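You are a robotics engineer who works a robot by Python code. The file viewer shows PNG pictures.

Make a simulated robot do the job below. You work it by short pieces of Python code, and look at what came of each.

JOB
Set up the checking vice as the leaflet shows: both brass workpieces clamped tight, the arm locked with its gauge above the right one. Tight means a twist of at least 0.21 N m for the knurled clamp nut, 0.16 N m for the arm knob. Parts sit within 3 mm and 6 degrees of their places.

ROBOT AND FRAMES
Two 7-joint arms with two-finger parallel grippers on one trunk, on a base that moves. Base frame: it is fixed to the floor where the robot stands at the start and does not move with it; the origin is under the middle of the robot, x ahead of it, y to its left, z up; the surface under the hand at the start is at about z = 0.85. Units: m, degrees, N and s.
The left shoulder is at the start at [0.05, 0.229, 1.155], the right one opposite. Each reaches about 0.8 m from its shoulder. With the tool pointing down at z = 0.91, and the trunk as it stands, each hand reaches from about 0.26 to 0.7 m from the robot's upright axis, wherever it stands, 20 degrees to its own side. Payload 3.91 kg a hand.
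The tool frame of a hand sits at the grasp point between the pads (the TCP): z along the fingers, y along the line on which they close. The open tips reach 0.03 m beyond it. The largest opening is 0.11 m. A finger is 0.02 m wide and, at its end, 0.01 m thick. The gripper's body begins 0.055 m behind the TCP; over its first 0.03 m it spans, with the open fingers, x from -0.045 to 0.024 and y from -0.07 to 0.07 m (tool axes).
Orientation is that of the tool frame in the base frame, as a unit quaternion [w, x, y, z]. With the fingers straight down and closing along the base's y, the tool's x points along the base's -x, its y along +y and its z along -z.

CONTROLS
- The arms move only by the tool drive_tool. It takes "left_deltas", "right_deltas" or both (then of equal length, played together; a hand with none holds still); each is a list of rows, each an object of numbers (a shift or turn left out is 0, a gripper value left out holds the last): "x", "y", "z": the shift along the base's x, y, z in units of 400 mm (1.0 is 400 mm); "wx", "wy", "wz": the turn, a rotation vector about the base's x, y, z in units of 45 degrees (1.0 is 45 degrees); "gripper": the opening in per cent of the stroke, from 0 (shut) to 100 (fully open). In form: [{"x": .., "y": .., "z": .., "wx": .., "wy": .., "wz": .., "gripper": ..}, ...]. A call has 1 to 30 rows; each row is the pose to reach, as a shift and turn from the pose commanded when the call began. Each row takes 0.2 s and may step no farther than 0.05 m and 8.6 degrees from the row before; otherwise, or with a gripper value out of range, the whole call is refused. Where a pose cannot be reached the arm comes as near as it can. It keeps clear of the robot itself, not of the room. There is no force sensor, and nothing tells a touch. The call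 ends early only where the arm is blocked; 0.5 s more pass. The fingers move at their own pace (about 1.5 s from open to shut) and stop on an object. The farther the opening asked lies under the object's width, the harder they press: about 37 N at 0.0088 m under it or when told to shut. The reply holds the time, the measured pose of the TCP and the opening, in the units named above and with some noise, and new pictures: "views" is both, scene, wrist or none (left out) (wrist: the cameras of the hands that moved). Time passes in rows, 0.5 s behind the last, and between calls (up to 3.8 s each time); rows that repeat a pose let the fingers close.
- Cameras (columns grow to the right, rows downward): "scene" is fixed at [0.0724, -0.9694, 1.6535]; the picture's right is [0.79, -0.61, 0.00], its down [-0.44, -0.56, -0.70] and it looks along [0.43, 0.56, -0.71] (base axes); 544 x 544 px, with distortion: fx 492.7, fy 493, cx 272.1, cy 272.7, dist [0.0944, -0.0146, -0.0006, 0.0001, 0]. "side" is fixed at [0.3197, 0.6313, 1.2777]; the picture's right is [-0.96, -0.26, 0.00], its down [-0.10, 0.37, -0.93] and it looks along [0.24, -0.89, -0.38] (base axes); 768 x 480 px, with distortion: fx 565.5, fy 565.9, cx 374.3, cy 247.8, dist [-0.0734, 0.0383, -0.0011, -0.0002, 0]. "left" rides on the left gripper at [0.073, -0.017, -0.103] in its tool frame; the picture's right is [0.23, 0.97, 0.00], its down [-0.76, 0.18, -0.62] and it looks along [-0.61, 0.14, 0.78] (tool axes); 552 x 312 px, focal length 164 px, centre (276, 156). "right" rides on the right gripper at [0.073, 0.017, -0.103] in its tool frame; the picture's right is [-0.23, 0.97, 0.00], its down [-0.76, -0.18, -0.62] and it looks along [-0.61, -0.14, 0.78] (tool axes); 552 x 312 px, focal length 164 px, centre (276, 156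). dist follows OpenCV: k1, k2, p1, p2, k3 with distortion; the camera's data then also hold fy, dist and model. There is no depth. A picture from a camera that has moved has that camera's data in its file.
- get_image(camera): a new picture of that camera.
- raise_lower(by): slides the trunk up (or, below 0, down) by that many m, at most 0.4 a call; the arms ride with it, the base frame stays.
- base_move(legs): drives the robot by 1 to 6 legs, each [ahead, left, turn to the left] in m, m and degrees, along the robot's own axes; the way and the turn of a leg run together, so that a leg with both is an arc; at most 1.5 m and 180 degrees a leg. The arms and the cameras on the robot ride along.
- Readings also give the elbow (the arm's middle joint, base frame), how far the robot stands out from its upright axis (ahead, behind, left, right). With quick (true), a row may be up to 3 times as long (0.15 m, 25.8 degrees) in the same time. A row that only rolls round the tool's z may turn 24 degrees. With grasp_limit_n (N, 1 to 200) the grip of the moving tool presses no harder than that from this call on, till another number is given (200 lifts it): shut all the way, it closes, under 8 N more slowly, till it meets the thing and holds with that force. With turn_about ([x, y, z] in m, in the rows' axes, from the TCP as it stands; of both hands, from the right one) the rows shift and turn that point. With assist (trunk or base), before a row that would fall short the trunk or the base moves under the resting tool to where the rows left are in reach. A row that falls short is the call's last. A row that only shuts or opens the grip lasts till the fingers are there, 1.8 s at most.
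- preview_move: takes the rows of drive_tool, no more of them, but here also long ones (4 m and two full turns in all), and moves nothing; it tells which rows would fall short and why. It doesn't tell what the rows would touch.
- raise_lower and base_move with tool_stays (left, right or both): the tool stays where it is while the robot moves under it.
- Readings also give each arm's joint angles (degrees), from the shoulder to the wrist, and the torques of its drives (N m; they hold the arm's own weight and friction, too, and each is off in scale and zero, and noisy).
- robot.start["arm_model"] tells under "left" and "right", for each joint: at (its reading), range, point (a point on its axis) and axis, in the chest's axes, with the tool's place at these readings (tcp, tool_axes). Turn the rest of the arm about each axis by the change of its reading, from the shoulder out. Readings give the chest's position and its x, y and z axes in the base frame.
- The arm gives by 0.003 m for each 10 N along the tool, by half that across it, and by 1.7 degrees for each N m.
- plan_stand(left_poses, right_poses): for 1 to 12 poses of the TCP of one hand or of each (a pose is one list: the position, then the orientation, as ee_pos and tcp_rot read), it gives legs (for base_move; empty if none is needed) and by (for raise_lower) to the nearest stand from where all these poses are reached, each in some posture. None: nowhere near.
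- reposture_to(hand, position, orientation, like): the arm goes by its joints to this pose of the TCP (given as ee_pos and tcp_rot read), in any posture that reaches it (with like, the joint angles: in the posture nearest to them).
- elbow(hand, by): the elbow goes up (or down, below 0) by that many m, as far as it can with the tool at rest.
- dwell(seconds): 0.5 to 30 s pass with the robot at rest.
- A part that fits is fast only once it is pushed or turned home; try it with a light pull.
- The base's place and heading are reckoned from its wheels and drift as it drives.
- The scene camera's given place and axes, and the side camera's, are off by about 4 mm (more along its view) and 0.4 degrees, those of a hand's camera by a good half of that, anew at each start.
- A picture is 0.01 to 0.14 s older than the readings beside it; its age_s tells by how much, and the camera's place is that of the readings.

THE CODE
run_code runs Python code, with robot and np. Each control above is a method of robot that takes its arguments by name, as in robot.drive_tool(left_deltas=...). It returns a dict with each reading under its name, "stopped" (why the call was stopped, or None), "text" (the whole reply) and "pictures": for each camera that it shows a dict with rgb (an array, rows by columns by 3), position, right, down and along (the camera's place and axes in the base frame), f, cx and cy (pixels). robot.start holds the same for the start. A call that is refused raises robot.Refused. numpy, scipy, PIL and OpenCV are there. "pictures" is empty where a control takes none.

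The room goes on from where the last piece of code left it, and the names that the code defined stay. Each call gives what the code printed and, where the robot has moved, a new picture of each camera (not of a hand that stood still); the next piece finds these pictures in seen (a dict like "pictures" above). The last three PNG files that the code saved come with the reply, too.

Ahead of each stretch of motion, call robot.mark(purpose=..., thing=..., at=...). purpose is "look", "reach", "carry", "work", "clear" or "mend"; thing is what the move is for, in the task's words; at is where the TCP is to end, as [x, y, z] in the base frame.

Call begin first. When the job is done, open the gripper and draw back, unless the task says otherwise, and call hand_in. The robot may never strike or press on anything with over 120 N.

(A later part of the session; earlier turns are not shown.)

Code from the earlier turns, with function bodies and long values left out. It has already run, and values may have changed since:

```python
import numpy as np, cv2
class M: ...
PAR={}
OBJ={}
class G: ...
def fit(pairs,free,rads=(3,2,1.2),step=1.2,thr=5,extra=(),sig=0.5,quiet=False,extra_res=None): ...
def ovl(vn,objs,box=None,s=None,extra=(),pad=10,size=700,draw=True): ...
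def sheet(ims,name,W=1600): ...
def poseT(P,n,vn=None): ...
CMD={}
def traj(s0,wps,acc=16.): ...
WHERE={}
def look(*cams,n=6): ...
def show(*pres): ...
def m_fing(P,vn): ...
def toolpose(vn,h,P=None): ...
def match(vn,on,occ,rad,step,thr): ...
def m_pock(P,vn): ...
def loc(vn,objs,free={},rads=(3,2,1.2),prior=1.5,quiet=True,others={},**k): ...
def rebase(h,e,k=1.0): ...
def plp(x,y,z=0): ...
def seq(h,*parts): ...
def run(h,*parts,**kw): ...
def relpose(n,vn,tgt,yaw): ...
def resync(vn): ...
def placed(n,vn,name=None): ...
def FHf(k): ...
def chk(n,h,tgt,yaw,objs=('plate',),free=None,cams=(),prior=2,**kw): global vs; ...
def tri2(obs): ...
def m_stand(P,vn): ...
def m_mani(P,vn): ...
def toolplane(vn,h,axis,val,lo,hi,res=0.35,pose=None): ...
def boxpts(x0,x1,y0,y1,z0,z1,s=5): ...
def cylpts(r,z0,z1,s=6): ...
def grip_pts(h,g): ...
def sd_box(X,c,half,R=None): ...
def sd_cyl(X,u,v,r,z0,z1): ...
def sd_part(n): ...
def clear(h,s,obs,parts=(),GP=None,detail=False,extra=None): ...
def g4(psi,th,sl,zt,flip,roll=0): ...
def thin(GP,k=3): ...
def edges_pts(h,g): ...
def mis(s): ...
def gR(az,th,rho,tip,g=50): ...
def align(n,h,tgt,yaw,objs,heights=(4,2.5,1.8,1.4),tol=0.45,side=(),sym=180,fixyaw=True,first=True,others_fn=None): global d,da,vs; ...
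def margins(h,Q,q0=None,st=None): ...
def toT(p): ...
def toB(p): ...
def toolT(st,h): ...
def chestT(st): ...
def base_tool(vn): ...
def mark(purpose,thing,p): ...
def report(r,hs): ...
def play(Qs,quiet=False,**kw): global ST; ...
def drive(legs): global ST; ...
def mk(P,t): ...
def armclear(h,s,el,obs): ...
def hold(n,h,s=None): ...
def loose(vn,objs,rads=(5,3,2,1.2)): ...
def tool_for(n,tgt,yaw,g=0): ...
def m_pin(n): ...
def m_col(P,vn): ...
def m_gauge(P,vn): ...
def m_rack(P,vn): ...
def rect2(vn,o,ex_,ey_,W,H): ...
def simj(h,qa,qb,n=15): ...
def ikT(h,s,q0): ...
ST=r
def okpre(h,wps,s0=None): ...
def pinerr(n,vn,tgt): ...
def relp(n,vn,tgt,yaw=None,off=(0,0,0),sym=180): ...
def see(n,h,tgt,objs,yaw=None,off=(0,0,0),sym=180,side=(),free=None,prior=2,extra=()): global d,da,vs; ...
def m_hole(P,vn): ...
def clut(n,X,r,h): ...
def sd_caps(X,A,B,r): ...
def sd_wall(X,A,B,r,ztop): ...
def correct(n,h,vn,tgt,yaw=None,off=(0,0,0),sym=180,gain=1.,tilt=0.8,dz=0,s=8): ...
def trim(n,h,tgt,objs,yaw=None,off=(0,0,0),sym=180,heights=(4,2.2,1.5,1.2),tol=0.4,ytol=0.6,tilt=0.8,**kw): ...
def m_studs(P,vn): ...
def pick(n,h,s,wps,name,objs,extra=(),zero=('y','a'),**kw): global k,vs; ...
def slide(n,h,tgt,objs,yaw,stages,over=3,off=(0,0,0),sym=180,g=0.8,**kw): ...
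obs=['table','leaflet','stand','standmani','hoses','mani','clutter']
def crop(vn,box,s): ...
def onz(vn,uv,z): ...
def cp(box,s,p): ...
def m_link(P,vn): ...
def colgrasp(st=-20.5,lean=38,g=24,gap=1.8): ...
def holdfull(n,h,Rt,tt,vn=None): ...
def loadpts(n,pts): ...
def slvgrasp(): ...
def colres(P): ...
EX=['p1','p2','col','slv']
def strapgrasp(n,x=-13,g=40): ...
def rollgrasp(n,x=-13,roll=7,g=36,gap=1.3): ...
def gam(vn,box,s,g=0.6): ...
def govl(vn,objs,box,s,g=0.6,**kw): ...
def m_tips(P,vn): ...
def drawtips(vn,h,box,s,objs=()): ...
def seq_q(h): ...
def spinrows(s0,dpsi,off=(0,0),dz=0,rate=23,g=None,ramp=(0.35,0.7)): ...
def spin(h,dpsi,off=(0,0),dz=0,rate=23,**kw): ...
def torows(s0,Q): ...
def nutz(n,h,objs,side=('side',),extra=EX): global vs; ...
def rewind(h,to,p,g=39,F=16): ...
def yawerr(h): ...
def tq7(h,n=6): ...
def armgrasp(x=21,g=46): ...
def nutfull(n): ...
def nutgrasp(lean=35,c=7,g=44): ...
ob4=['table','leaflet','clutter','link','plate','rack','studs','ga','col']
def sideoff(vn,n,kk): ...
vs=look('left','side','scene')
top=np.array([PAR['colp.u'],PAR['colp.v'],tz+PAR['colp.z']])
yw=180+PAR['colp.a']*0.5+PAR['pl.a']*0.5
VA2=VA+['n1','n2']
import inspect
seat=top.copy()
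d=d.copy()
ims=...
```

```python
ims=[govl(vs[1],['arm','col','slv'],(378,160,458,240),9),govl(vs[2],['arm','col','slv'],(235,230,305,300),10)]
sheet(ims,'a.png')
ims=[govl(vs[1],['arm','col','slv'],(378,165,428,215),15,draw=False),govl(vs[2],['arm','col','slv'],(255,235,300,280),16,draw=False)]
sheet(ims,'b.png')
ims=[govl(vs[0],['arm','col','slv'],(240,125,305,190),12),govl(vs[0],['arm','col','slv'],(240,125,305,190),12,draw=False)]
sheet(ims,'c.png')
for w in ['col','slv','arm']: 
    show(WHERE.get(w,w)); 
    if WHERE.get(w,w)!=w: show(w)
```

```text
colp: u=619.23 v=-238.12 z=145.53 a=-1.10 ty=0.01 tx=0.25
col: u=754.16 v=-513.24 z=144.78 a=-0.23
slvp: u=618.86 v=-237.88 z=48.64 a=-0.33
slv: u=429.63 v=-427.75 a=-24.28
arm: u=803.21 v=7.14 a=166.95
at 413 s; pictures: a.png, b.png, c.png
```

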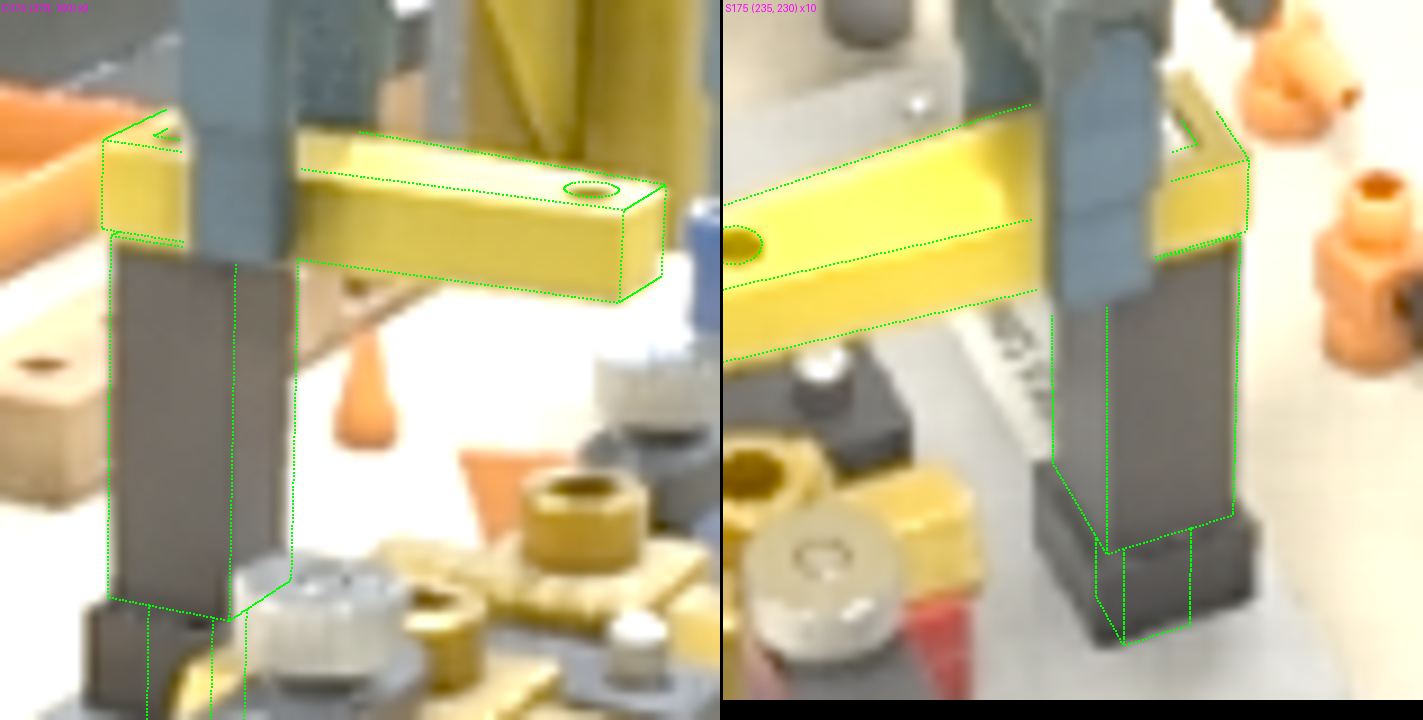

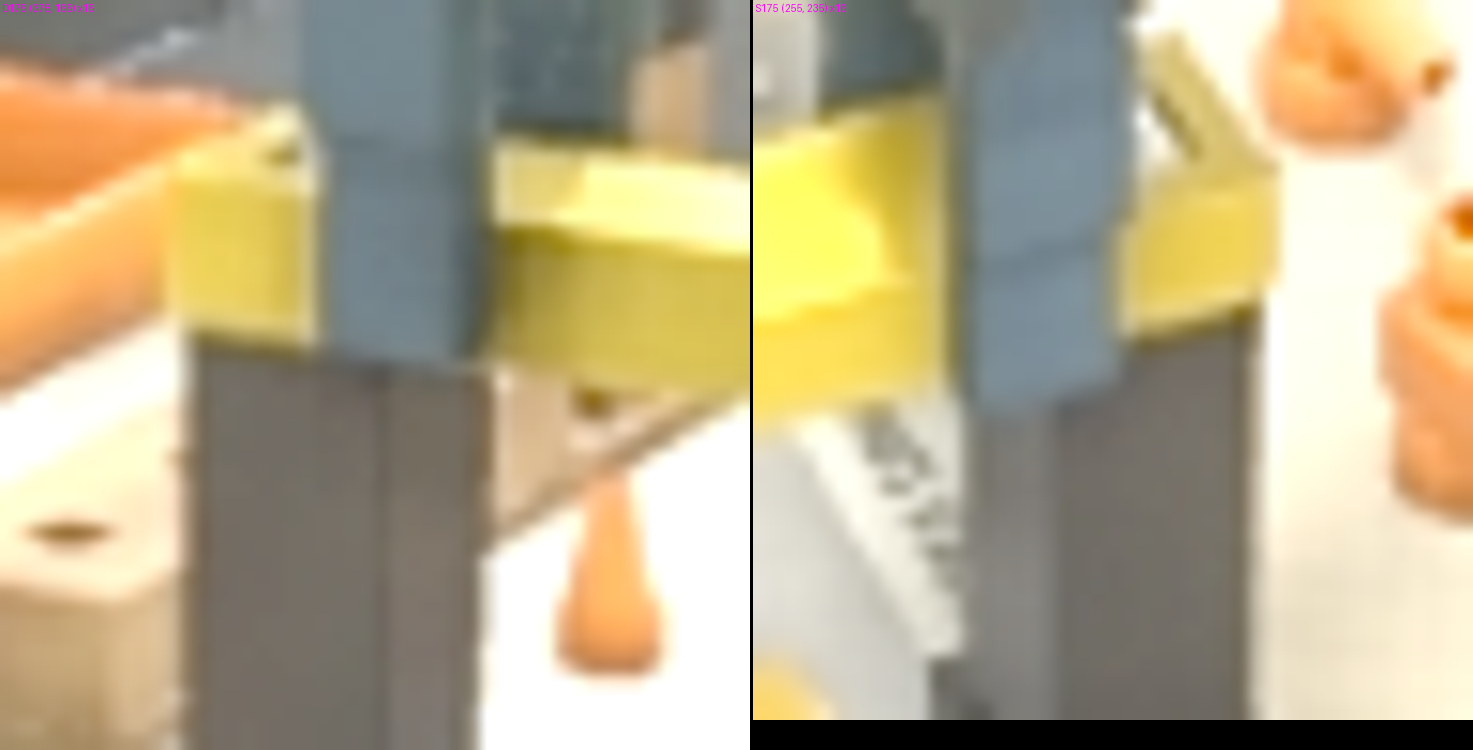

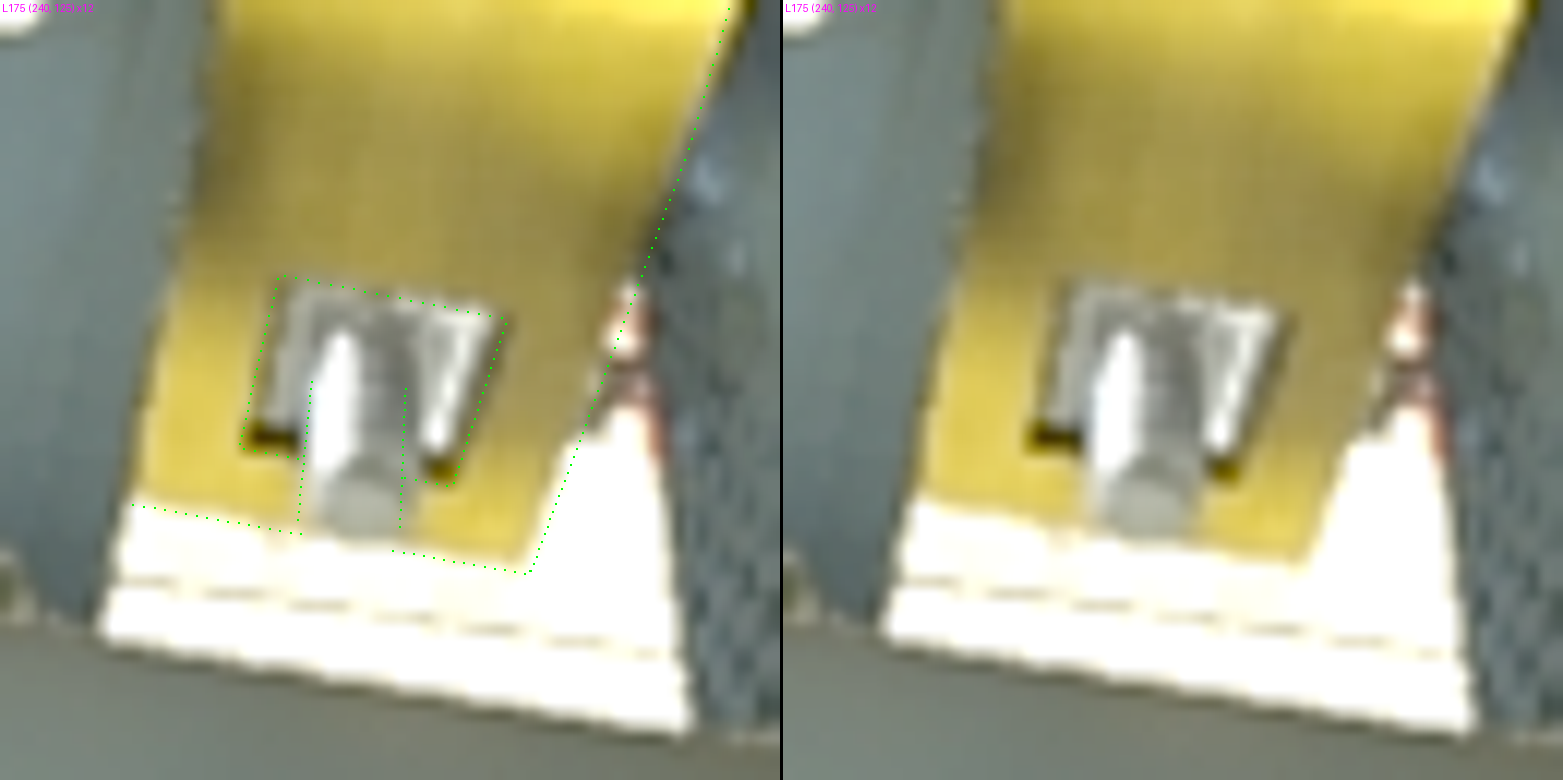

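```python
placed('arm',vs[0])
fit({vs[1]:['arm'],vs[2]:['arm']},{'armp.z':2,'armp.u':0.3,'armp.v':0.3,'armp.a':0.5},rads=(2,1.2),quiet=True,extra=VA2+EX) if False else None
print([k_ for k_ in PAR if k_.startswith(('kn','hnut','hn'))])
print({k_:round(PAR[k_],2) for k_ in PAR if k_.startswith(('kn','hn'))})
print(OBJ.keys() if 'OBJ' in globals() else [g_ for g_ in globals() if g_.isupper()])
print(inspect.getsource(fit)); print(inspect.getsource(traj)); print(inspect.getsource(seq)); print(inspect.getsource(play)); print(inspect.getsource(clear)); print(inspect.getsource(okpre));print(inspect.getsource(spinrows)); print(obs,ob4)
```

```text
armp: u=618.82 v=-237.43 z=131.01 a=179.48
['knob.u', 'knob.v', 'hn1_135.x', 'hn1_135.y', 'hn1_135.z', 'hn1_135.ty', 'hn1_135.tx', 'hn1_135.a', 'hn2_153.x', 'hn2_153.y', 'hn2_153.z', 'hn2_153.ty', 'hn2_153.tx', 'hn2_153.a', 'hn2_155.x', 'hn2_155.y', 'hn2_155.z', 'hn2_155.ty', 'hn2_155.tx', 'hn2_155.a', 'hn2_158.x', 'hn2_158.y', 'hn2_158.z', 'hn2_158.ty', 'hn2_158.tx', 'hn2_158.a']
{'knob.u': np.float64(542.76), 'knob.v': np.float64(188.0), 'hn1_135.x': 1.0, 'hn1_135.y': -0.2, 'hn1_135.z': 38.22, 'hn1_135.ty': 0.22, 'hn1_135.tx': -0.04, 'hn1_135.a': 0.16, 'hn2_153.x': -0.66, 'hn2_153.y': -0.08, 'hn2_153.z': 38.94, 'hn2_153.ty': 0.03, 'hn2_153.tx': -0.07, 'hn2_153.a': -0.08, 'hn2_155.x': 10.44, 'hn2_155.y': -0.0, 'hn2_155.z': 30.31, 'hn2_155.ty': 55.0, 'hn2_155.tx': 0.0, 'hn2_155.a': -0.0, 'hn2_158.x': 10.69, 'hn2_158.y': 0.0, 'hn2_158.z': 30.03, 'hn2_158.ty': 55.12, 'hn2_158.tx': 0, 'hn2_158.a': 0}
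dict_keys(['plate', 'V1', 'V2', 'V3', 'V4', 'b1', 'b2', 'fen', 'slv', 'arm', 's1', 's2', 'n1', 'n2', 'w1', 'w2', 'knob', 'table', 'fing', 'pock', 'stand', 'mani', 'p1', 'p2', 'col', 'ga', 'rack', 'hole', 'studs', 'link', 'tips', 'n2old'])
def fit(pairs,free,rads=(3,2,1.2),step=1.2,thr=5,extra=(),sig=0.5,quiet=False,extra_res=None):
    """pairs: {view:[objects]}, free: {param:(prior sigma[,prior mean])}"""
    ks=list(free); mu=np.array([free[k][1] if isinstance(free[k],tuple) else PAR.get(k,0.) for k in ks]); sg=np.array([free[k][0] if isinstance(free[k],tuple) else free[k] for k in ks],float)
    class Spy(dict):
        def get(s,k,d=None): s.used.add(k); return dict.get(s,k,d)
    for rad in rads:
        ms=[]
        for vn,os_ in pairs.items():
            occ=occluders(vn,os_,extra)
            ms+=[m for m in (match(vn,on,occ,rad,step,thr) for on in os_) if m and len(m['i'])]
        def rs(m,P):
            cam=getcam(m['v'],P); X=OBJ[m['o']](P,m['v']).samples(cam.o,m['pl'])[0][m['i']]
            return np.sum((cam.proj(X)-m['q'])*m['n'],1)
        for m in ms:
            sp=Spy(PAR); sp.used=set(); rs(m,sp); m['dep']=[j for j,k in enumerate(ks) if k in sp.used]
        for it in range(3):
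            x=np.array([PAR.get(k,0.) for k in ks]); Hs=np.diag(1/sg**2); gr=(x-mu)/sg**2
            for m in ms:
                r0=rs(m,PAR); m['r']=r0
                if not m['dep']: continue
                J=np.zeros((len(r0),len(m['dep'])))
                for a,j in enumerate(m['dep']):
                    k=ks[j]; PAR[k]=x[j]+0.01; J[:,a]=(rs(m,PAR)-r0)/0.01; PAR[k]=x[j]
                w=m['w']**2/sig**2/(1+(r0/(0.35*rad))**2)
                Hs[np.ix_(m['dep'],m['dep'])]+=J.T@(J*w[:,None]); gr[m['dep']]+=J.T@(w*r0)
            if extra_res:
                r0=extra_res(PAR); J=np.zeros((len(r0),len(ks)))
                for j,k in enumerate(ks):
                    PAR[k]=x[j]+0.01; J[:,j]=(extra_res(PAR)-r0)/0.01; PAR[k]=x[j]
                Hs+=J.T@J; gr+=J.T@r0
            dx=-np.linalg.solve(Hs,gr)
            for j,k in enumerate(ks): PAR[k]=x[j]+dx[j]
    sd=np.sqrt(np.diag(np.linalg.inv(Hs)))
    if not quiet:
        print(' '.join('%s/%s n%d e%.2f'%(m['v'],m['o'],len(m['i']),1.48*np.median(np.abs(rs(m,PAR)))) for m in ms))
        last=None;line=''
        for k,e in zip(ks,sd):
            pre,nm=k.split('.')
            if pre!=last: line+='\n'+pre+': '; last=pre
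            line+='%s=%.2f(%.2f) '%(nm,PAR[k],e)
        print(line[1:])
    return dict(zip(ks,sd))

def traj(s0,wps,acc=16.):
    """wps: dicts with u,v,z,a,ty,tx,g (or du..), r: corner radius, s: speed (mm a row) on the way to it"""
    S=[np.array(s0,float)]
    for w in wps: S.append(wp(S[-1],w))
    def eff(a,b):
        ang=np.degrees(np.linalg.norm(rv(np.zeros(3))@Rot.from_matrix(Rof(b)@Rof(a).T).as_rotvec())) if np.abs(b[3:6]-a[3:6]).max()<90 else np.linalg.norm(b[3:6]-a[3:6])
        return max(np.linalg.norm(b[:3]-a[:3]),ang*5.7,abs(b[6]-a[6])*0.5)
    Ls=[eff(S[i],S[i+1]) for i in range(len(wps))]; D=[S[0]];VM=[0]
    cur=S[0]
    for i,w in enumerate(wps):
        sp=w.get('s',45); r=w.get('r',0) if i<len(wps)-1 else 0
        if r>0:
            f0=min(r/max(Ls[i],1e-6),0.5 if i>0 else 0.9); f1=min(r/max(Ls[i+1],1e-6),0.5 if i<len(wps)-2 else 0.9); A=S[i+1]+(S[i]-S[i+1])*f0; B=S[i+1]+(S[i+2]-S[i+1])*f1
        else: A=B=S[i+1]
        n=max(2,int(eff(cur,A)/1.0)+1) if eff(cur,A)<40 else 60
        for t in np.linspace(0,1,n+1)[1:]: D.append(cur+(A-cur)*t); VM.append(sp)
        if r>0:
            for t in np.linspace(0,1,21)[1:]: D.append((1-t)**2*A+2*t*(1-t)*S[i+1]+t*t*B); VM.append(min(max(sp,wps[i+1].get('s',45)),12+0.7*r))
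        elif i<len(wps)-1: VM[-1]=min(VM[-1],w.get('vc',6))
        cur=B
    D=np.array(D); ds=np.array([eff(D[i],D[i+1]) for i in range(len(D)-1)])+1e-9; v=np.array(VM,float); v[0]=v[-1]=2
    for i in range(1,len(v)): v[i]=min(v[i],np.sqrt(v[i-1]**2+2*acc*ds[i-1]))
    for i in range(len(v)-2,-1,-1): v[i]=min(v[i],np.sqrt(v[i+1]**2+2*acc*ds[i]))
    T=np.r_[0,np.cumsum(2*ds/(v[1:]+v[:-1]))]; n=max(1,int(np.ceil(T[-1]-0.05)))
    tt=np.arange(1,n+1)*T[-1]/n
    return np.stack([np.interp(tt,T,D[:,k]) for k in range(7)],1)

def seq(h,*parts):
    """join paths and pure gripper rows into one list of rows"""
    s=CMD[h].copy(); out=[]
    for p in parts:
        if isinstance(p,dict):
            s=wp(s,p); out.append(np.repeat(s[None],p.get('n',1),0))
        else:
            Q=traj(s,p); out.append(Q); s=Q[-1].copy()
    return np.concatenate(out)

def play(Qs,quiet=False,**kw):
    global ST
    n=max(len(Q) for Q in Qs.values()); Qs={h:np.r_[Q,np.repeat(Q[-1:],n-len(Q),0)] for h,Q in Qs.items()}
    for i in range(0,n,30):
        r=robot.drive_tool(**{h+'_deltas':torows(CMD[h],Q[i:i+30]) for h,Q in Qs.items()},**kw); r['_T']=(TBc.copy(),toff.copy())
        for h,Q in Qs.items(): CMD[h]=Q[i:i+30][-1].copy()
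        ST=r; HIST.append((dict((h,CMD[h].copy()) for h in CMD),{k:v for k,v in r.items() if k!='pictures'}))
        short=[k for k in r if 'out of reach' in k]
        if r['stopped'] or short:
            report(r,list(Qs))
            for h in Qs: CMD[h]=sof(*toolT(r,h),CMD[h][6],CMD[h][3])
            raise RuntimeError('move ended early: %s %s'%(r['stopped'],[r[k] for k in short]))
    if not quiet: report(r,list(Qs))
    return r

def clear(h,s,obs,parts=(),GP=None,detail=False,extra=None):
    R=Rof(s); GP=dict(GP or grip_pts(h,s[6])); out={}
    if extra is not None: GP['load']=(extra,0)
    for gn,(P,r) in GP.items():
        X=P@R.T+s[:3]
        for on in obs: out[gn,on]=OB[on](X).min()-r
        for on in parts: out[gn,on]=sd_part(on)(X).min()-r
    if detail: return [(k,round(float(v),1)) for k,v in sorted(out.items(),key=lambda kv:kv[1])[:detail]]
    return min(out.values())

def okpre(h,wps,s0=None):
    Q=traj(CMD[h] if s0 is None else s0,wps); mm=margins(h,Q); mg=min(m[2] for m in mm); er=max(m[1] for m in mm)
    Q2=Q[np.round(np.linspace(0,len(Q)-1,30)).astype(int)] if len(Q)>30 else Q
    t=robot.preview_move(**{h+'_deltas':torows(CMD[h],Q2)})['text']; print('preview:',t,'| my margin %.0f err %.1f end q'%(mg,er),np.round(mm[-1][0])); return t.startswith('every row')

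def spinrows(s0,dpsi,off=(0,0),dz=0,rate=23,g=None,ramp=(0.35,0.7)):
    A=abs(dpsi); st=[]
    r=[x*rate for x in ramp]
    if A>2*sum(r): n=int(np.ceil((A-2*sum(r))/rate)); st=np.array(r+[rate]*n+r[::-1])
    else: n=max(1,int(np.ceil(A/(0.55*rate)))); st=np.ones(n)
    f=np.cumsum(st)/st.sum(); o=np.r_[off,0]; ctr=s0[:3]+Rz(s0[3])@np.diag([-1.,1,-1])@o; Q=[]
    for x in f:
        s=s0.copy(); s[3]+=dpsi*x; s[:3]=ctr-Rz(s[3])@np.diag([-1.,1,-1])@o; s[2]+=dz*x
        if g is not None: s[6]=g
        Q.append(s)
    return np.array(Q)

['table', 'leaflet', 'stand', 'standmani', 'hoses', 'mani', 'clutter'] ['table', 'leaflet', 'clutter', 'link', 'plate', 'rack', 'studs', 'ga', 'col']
at 413 s; pictures: none, as the robot has not moved
```

```python
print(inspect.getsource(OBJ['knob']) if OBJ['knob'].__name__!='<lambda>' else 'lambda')
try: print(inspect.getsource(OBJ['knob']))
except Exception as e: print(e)
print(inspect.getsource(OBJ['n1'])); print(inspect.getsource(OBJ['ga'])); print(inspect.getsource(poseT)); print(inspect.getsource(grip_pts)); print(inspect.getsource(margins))
ims=[govl(vs[1],['knob'],(278,332,328,382),14),govl(vs[1],['knob'],(278,332,328,382),14,draw=False)]
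sheet(ims,'a.png')
ims=[govl(vs[2],['knob'],(172,178,202,208),20),govl(vs[2],['knob'],(172,178,202,208),20,draw=False)]
sheet(ims,'b.png')
```

```text
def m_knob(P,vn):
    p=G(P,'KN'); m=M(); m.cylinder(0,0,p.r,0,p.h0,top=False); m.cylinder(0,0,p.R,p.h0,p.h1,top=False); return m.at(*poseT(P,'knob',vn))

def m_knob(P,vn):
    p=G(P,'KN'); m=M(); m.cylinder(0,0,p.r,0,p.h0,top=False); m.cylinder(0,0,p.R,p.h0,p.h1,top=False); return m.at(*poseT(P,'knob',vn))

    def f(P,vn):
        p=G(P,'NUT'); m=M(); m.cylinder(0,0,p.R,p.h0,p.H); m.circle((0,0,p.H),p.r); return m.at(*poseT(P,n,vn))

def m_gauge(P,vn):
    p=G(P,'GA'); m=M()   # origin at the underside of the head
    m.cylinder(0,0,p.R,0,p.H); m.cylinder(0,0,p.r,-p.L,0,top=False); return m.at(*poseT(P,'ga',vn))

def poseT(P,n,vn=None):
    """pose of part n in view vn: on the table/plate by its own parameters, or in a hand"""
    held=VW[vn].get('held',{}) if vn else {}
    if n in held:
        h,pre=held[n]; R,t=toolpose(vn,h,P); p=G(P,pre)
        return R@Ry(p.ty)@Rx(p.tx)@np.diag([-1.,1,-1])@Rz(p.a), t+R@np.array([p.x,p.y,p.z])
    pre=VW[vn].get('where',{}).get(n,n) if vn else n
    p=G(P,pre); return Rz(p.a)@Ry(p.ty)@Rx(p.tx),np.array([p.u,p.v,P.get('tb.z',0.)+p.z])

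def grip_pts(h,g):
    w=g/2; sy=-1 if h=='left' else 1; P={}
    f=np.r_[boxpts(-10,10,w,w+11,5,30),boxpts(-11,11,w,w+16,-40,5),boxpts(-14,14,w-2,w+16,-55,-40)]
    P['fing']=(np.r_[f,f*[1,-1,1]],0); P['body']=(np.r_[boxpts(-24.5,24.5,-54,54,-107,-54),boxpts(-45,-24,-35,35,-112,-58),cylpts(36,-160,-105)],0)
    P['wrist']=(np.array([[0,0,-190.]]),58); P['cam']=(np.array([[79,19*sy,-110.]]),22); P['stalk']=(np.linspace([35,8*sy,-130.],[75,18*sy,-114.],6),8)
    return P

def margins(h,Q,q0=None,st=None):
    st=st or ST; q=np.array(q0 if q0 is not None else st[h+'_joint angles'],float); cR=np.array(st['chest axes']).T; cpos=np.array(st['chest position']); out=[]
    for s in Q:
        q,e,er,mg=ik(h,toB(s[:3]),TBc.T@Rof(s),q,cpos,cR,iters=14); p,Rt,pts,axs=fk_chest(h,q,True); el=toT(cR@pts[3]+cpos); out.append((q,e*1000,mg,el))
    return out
at 413 s; pictures: a.png, b.png
```

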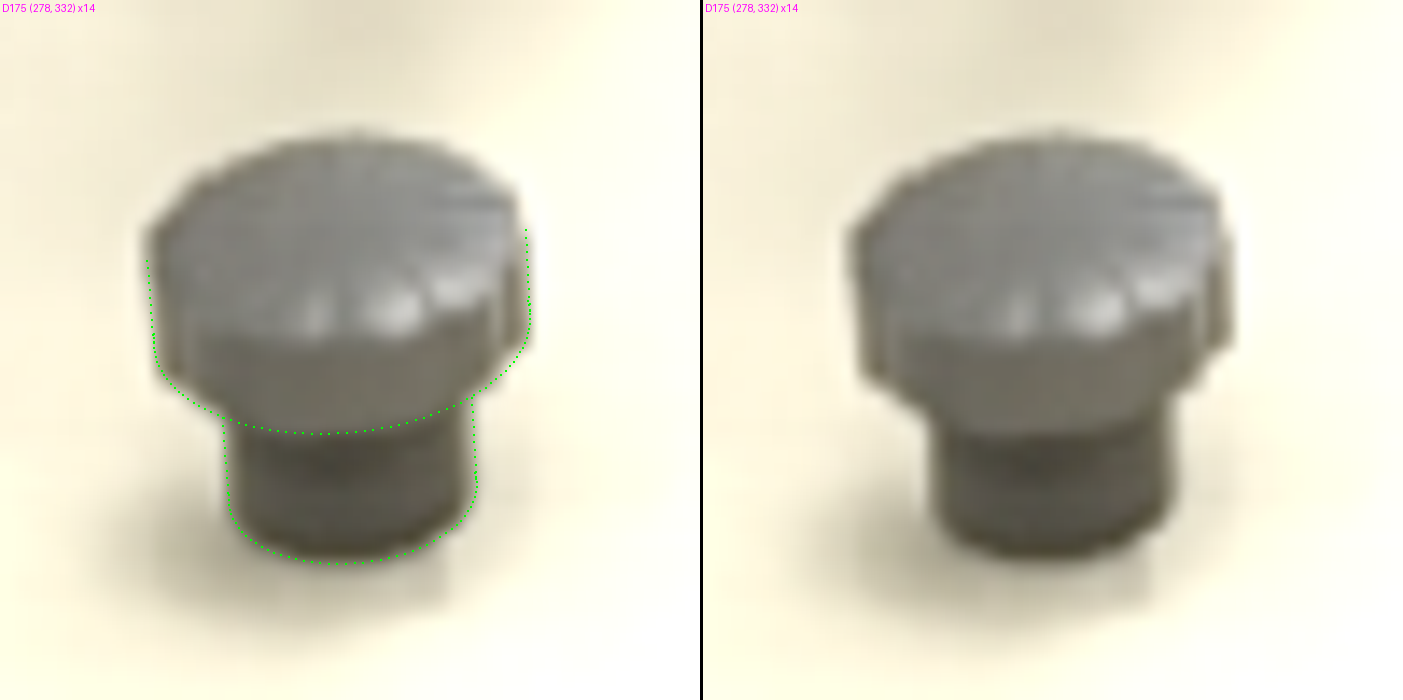

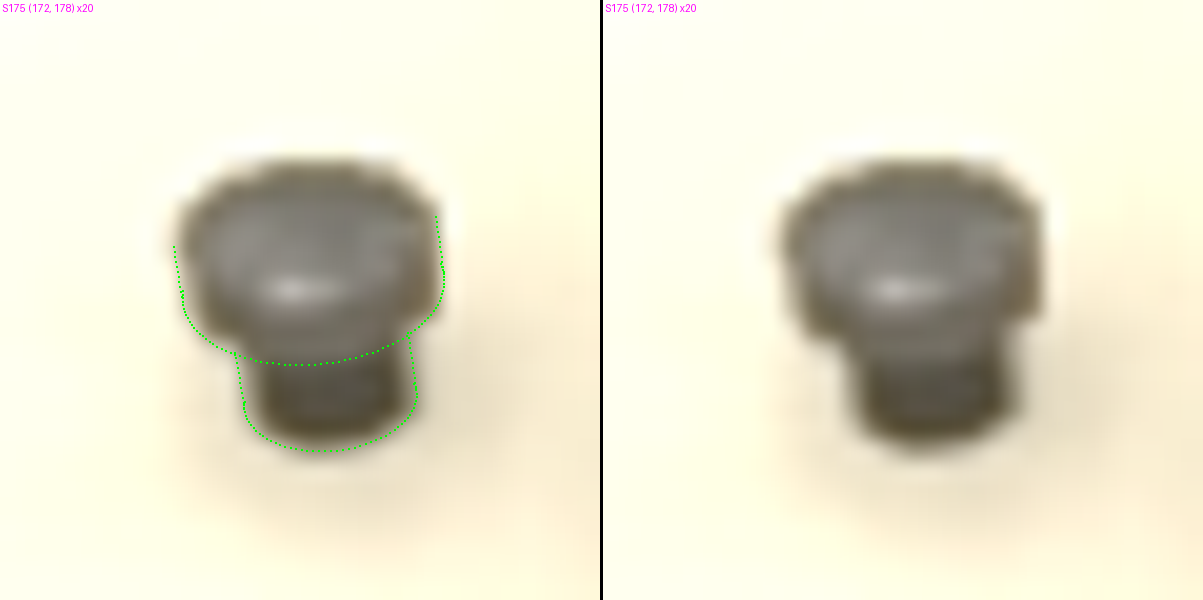

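```python
s0=CMD['left'].copy(); s0[2]+=5; s0[6]=48
for psi in (60,80):
    wps=[dict(z=1075,r=25,s=30),dict(u=542.8,v=120,z=1040,a=psi,ty=-0.5,tx=0,g=52,r=70),dict(v=188,z=965,r=25),dict(z=928,s=20)]
    okpre('left',wps,s0)
    Q=traj(s0,wps); print(len(Q), min((clear('left',s,obs,['w1','w2','n1','n2','knob'],detail=1)[0][::-1] for s in Q[2:])))
    s=Q[-1].copy(); s[2]=892; print(clear('left',s,obs,[],detail=4), np.round(margins('left',np.r_[Q,s[None]])[-1][0]))
```

```text
preview: every row is in reach | my margin 24 err 0.0 end q [ 72.  77. -94. 109.  79. -71.  93.]
16 (20.2, ('fing', 'knob'))
[(('fing', 'table'), 12.0), (('fing', 'mani'), 66.0), (('body', 'mani'), 69.3), (('body', 'table'), 95.8)] [ 67.  75. -94. 106.  76. -67.  94.]
preview: every row is in reach | my margin 24 err 0.0 end q [ 72.  77. -94. 109.  79. -72. 113.]
18 (21.0, ('fing', 'knob'))
[(('fing', 'table'), 12.0), (('fing', 'mani'), 64.6), (('body', 'mani'), 73.0), (('body', 'table'), 95.8)] [ 67.  75. -93. 106.  76. -67. 114.]
at 413 s; pictures: scene, side
```

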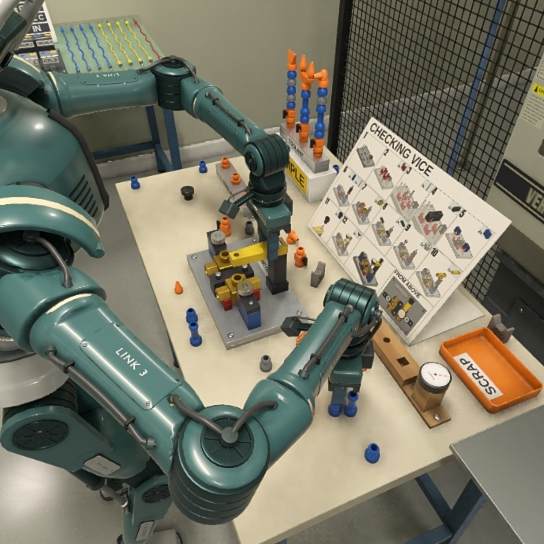

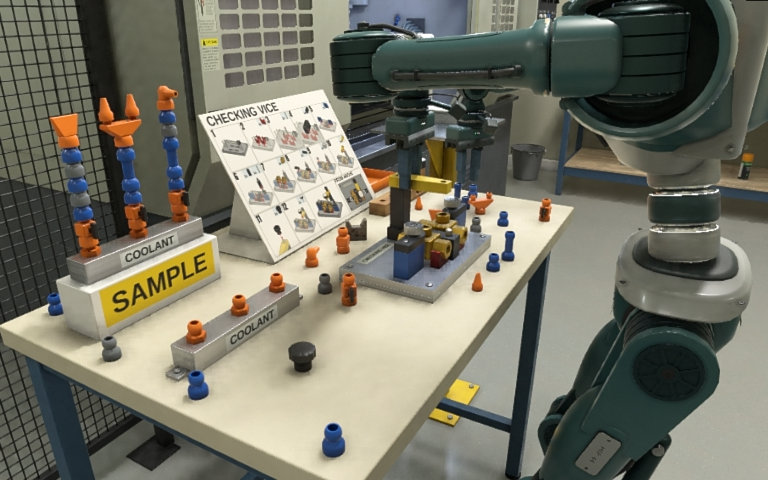

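```python
mark('clear','yellow arm',[600,-237,1075])
run('left',dict(dz=4,g=48,n=2),quiet=True)
wps=[dict(z=1075,r=25,s=30),dict(u=542.8,v=120,z=1040,a=80,ty=-0.5,tx=0,g=52,r=70),dict(v=188,z=965,r=25),dict(z=928,s=20)]
Q=traj(CMD['left'],wps); i=np.argmax(Q[:,2]>1060)+1
assert okpre('left',wps)
mark('reach','black arm knob',[542.8,188,892])
play({'left':Q})
vs=look('left','side','scene')
ims=[ovl(vs[0],['knob','mani','table'],box=(0,0,552,312),s=2.8)]
sheet(ims,'a.png')
ims=[govl(vs[1],['arm','col','slv'],(378,160,458,240),9),govl(vs[2],['arm','col','slv'],(215,225,305,300),9)]
sheet(ims,'b.png')
```

```text
preview: every row is in reach | my margin 24 err 0.0 end q [ 72.  77. -94. 109.  79. -72. 113.]
left cmd [542.8 188.  928.   80.   -0.5   0.   52. ] err [ 0.7  0.7  2.1  0.2  0.4 -0.2] grip 51.8 q [72.7, 77.7, -94.0, 109.2, 79.1, -71.5, 113.2] tq [8.12, 3.43, 5.23, 0.19, 0.32, 0.11, -0.02] elbow [ 293.  329. 1219.]
t 417.6 chest [ 165. -202. 1244.] stopped None {"left joints allow a turn about the tool's z of": [280.0, -60.0]}
L176 cam-based tool - cmd [-0.29  0.86  0.91  0.1   0.57  0.01]
at 418 s; pictures: scene, left, side, a.png, b.png
```

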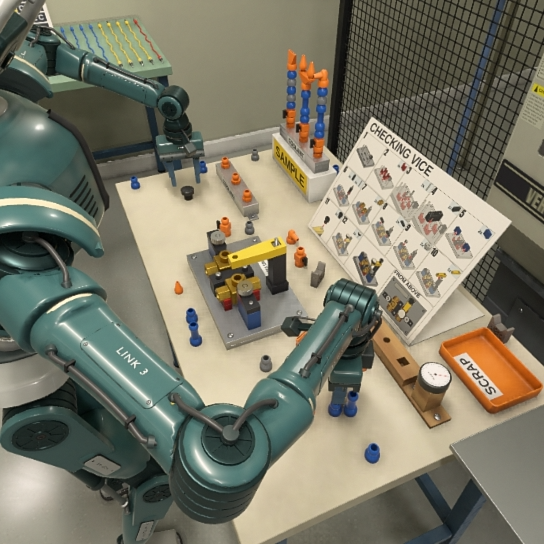

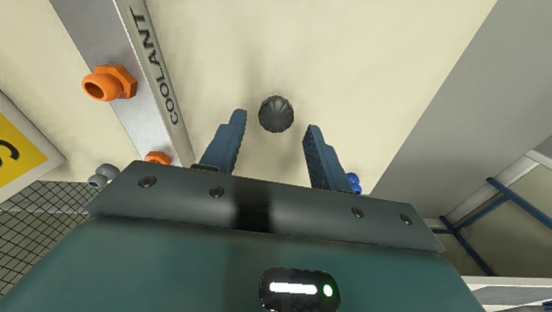

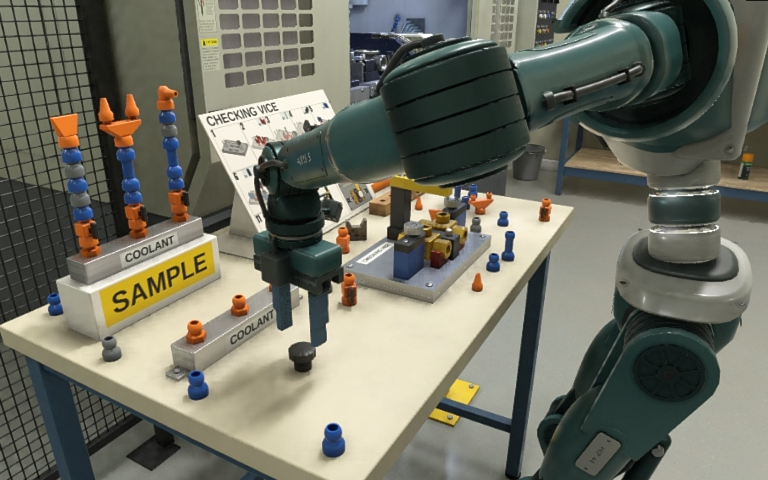

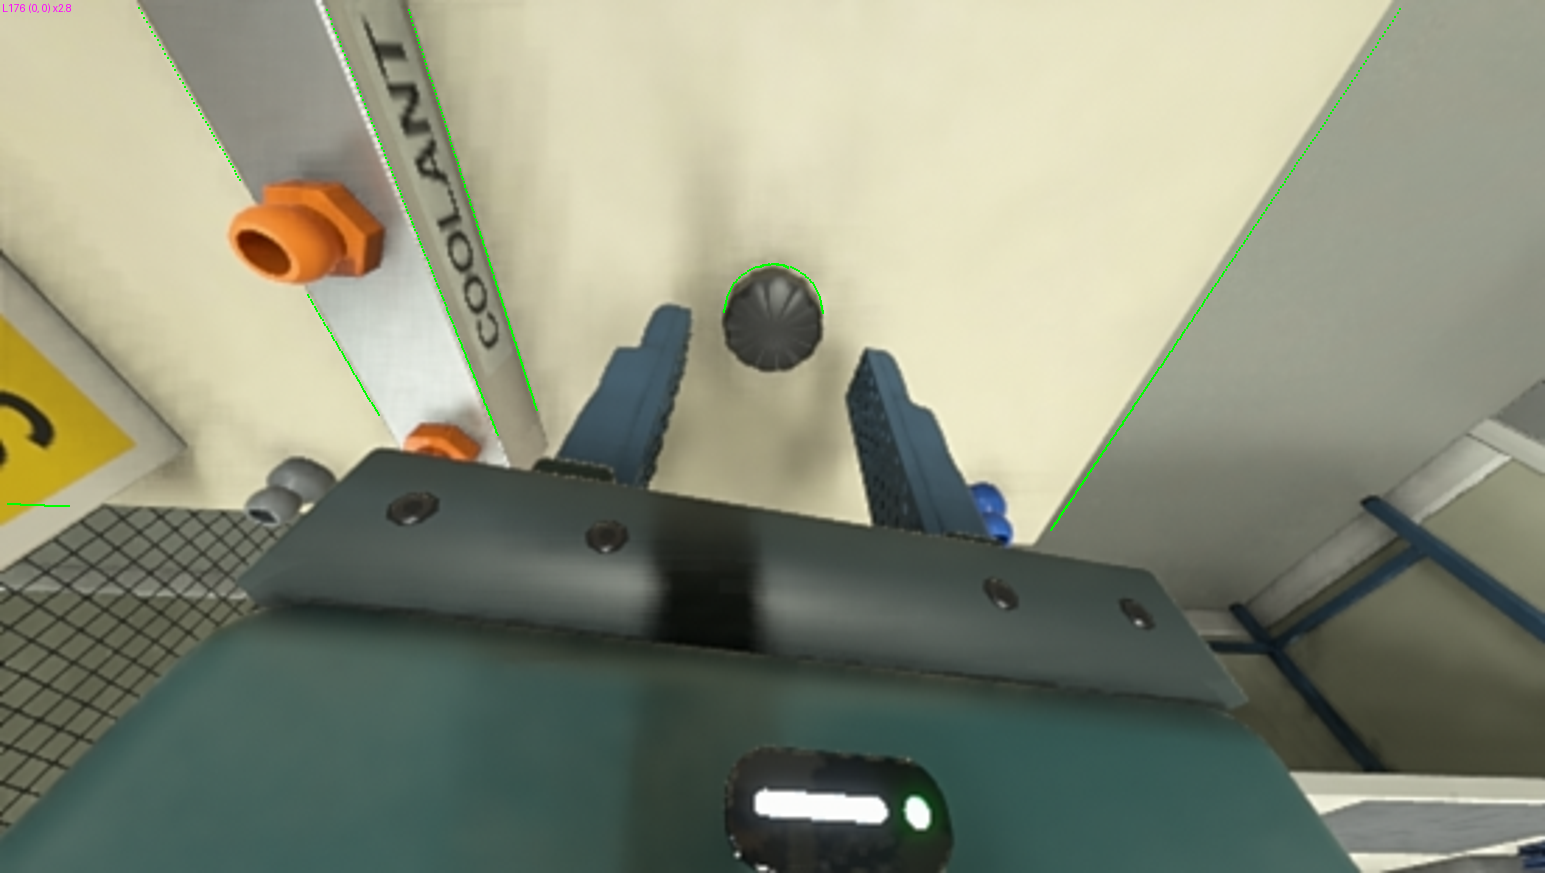

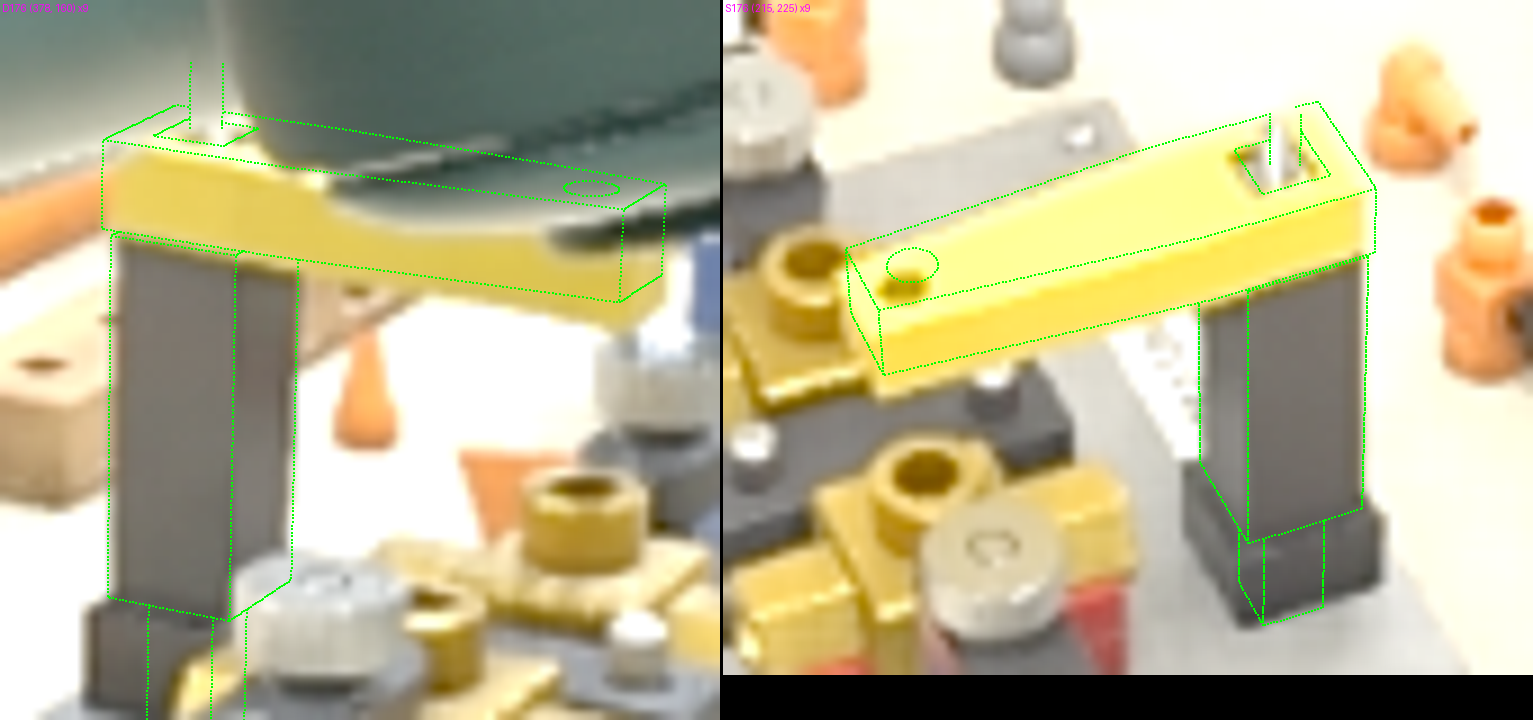

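```python
def m_knob(P,vn):
    p=G(P,'KN'); m=M(); m.cylinder(0,0,p.r,0,p.h0,top=False); m.cylinder(0,0,p.R,p.h0,p.h1); return m.at(*poseT(P,'knob',vn))
OBJ['knob']=m_knob
show('KN')
e=loc(vs[0],['knob','mani','table'],{'knob.u':0.7,'knob.v':0.7,'KN.R':0.3,'KN.h1':1,'KN.h0':0.5,'KN.r':0.3},others={vs[1]:['knob'],vs[2]:['knob']},prior=2,quiet=False)
show('knob'); show('KN')
ims=[govl(vs[0],['knob'],(250,88,302,140),14),govl(vs[1],['knob'],(268,310,338,380),10)]
sheet(ims,'a.png')
```

```text
KN: r=11.62 h0=18.31 R=17.47 h1=28.00
L176/knob n140 e0.33 L176/mani n294 e0.55 L176/table n196 e0.07 D176/knob n184 e0.27 S176/knob n187 e0.50
L176: tx=-0.78(0.15) ty=-1.34(0.24) tz=2.16(0.06) rx=0.02(0.05) ry=0.29(0.04) rz=0.12(0.04) 
knob: u=542.05(0.11) v=188.54(0.18) 
KN: R=17.57(0.06) h1=28.77(0.18) h0=18.68(0.26) r=11.56(0.13) 
L176 tool - cmd [-1.07 -0.48  3.07  0.23  0.6   0.3 ]
knob: u=542.05 v=188.54
KN: r=11.56 h0=18.68 R=17.57 h1=28.77
at 418 s; pictures: a.png
```

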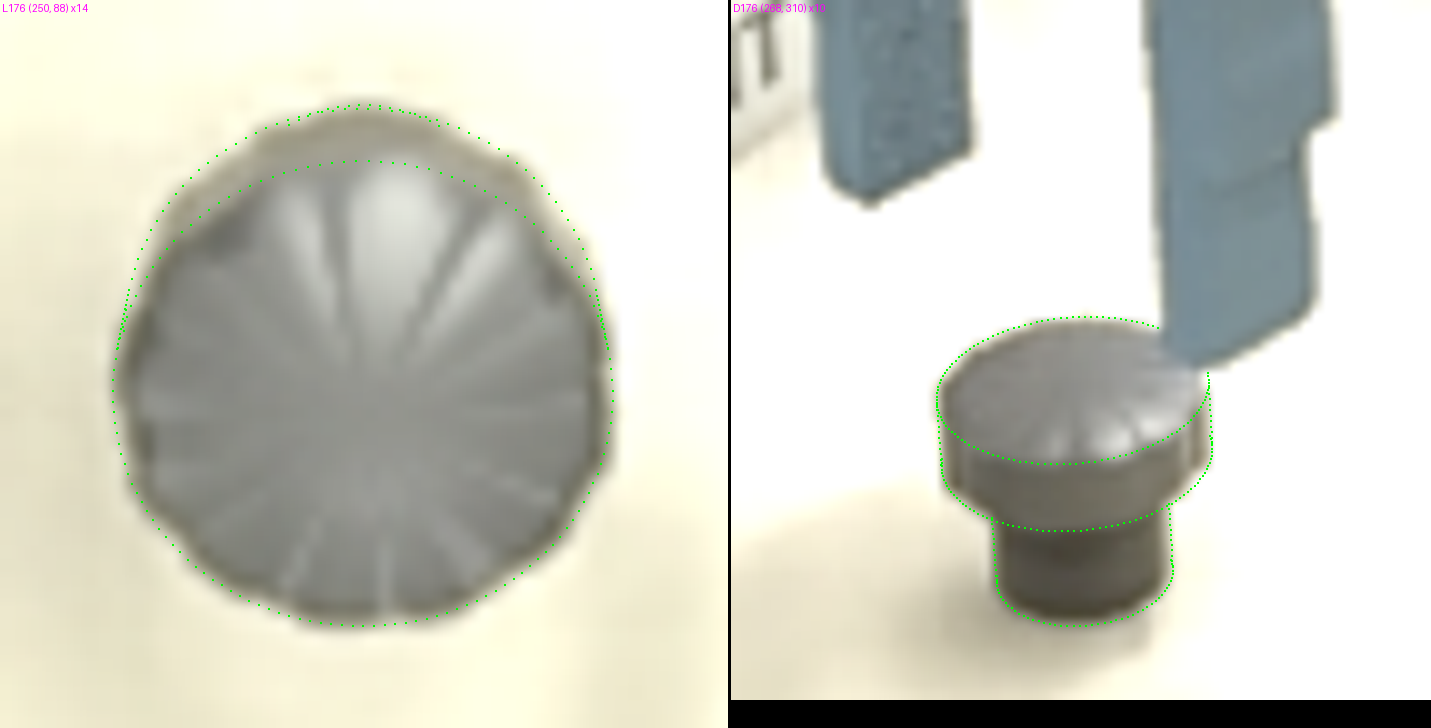

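```python
s=np.array([542.9,188.8,890.,80,-0.55,-0.1,52])
mark('reach','black arm knob',s)
run('left',[dict(p=s[:3],ty=-0.55,tx=-0.1,g=46,s=18)],dict(g=0),grasp_limit_n=200)
vs=look('left','side')
loc(vs[0],['mani','table'],{},extra=['knob'],prior=2)
R,t=toolpose(vs[0],'left'); k=holdfull('knob','left',R,t); show(k)
sheet([govl(vs[0],['knob'],(235,95,315,175),9),drawtips(vs[1],'left',(268,320,338,390),10,['knob'])],'a.png')
```

```text
left cmd [542.9 188.8 890.   80.   -0.6  -0.1   0. ] err [-1.5  1.3  1.8  0.2  0.5 -0.1] grip 34.4 q [72.7, 75.1, -100.4, 105.7, 77.4, -65.4, 113.5] tq [8.66, 2.72, 4.99, -0.14, 0.36, 0.06, 0.03] elbow [ 306.  322. 1211.]
t 419.5 chest [ 165. -201. 1243.] stopped None {"left joints allow a turn about the tool's z of": [280.0, -60.0]}
L177 cam-based tool - cmd [-1.08  0.84  2.   -0.04  0.41  0.12]
L177 tool - cmd [-2.01  0.8   2.86 -0.03  0.35  0.28]
hknob_177: x=0.99 y=-1.47 z=42.89 ty=0.20 tx=0.18 a=-79.97
at 420 s; pictures: scene, left, side, a.png
```

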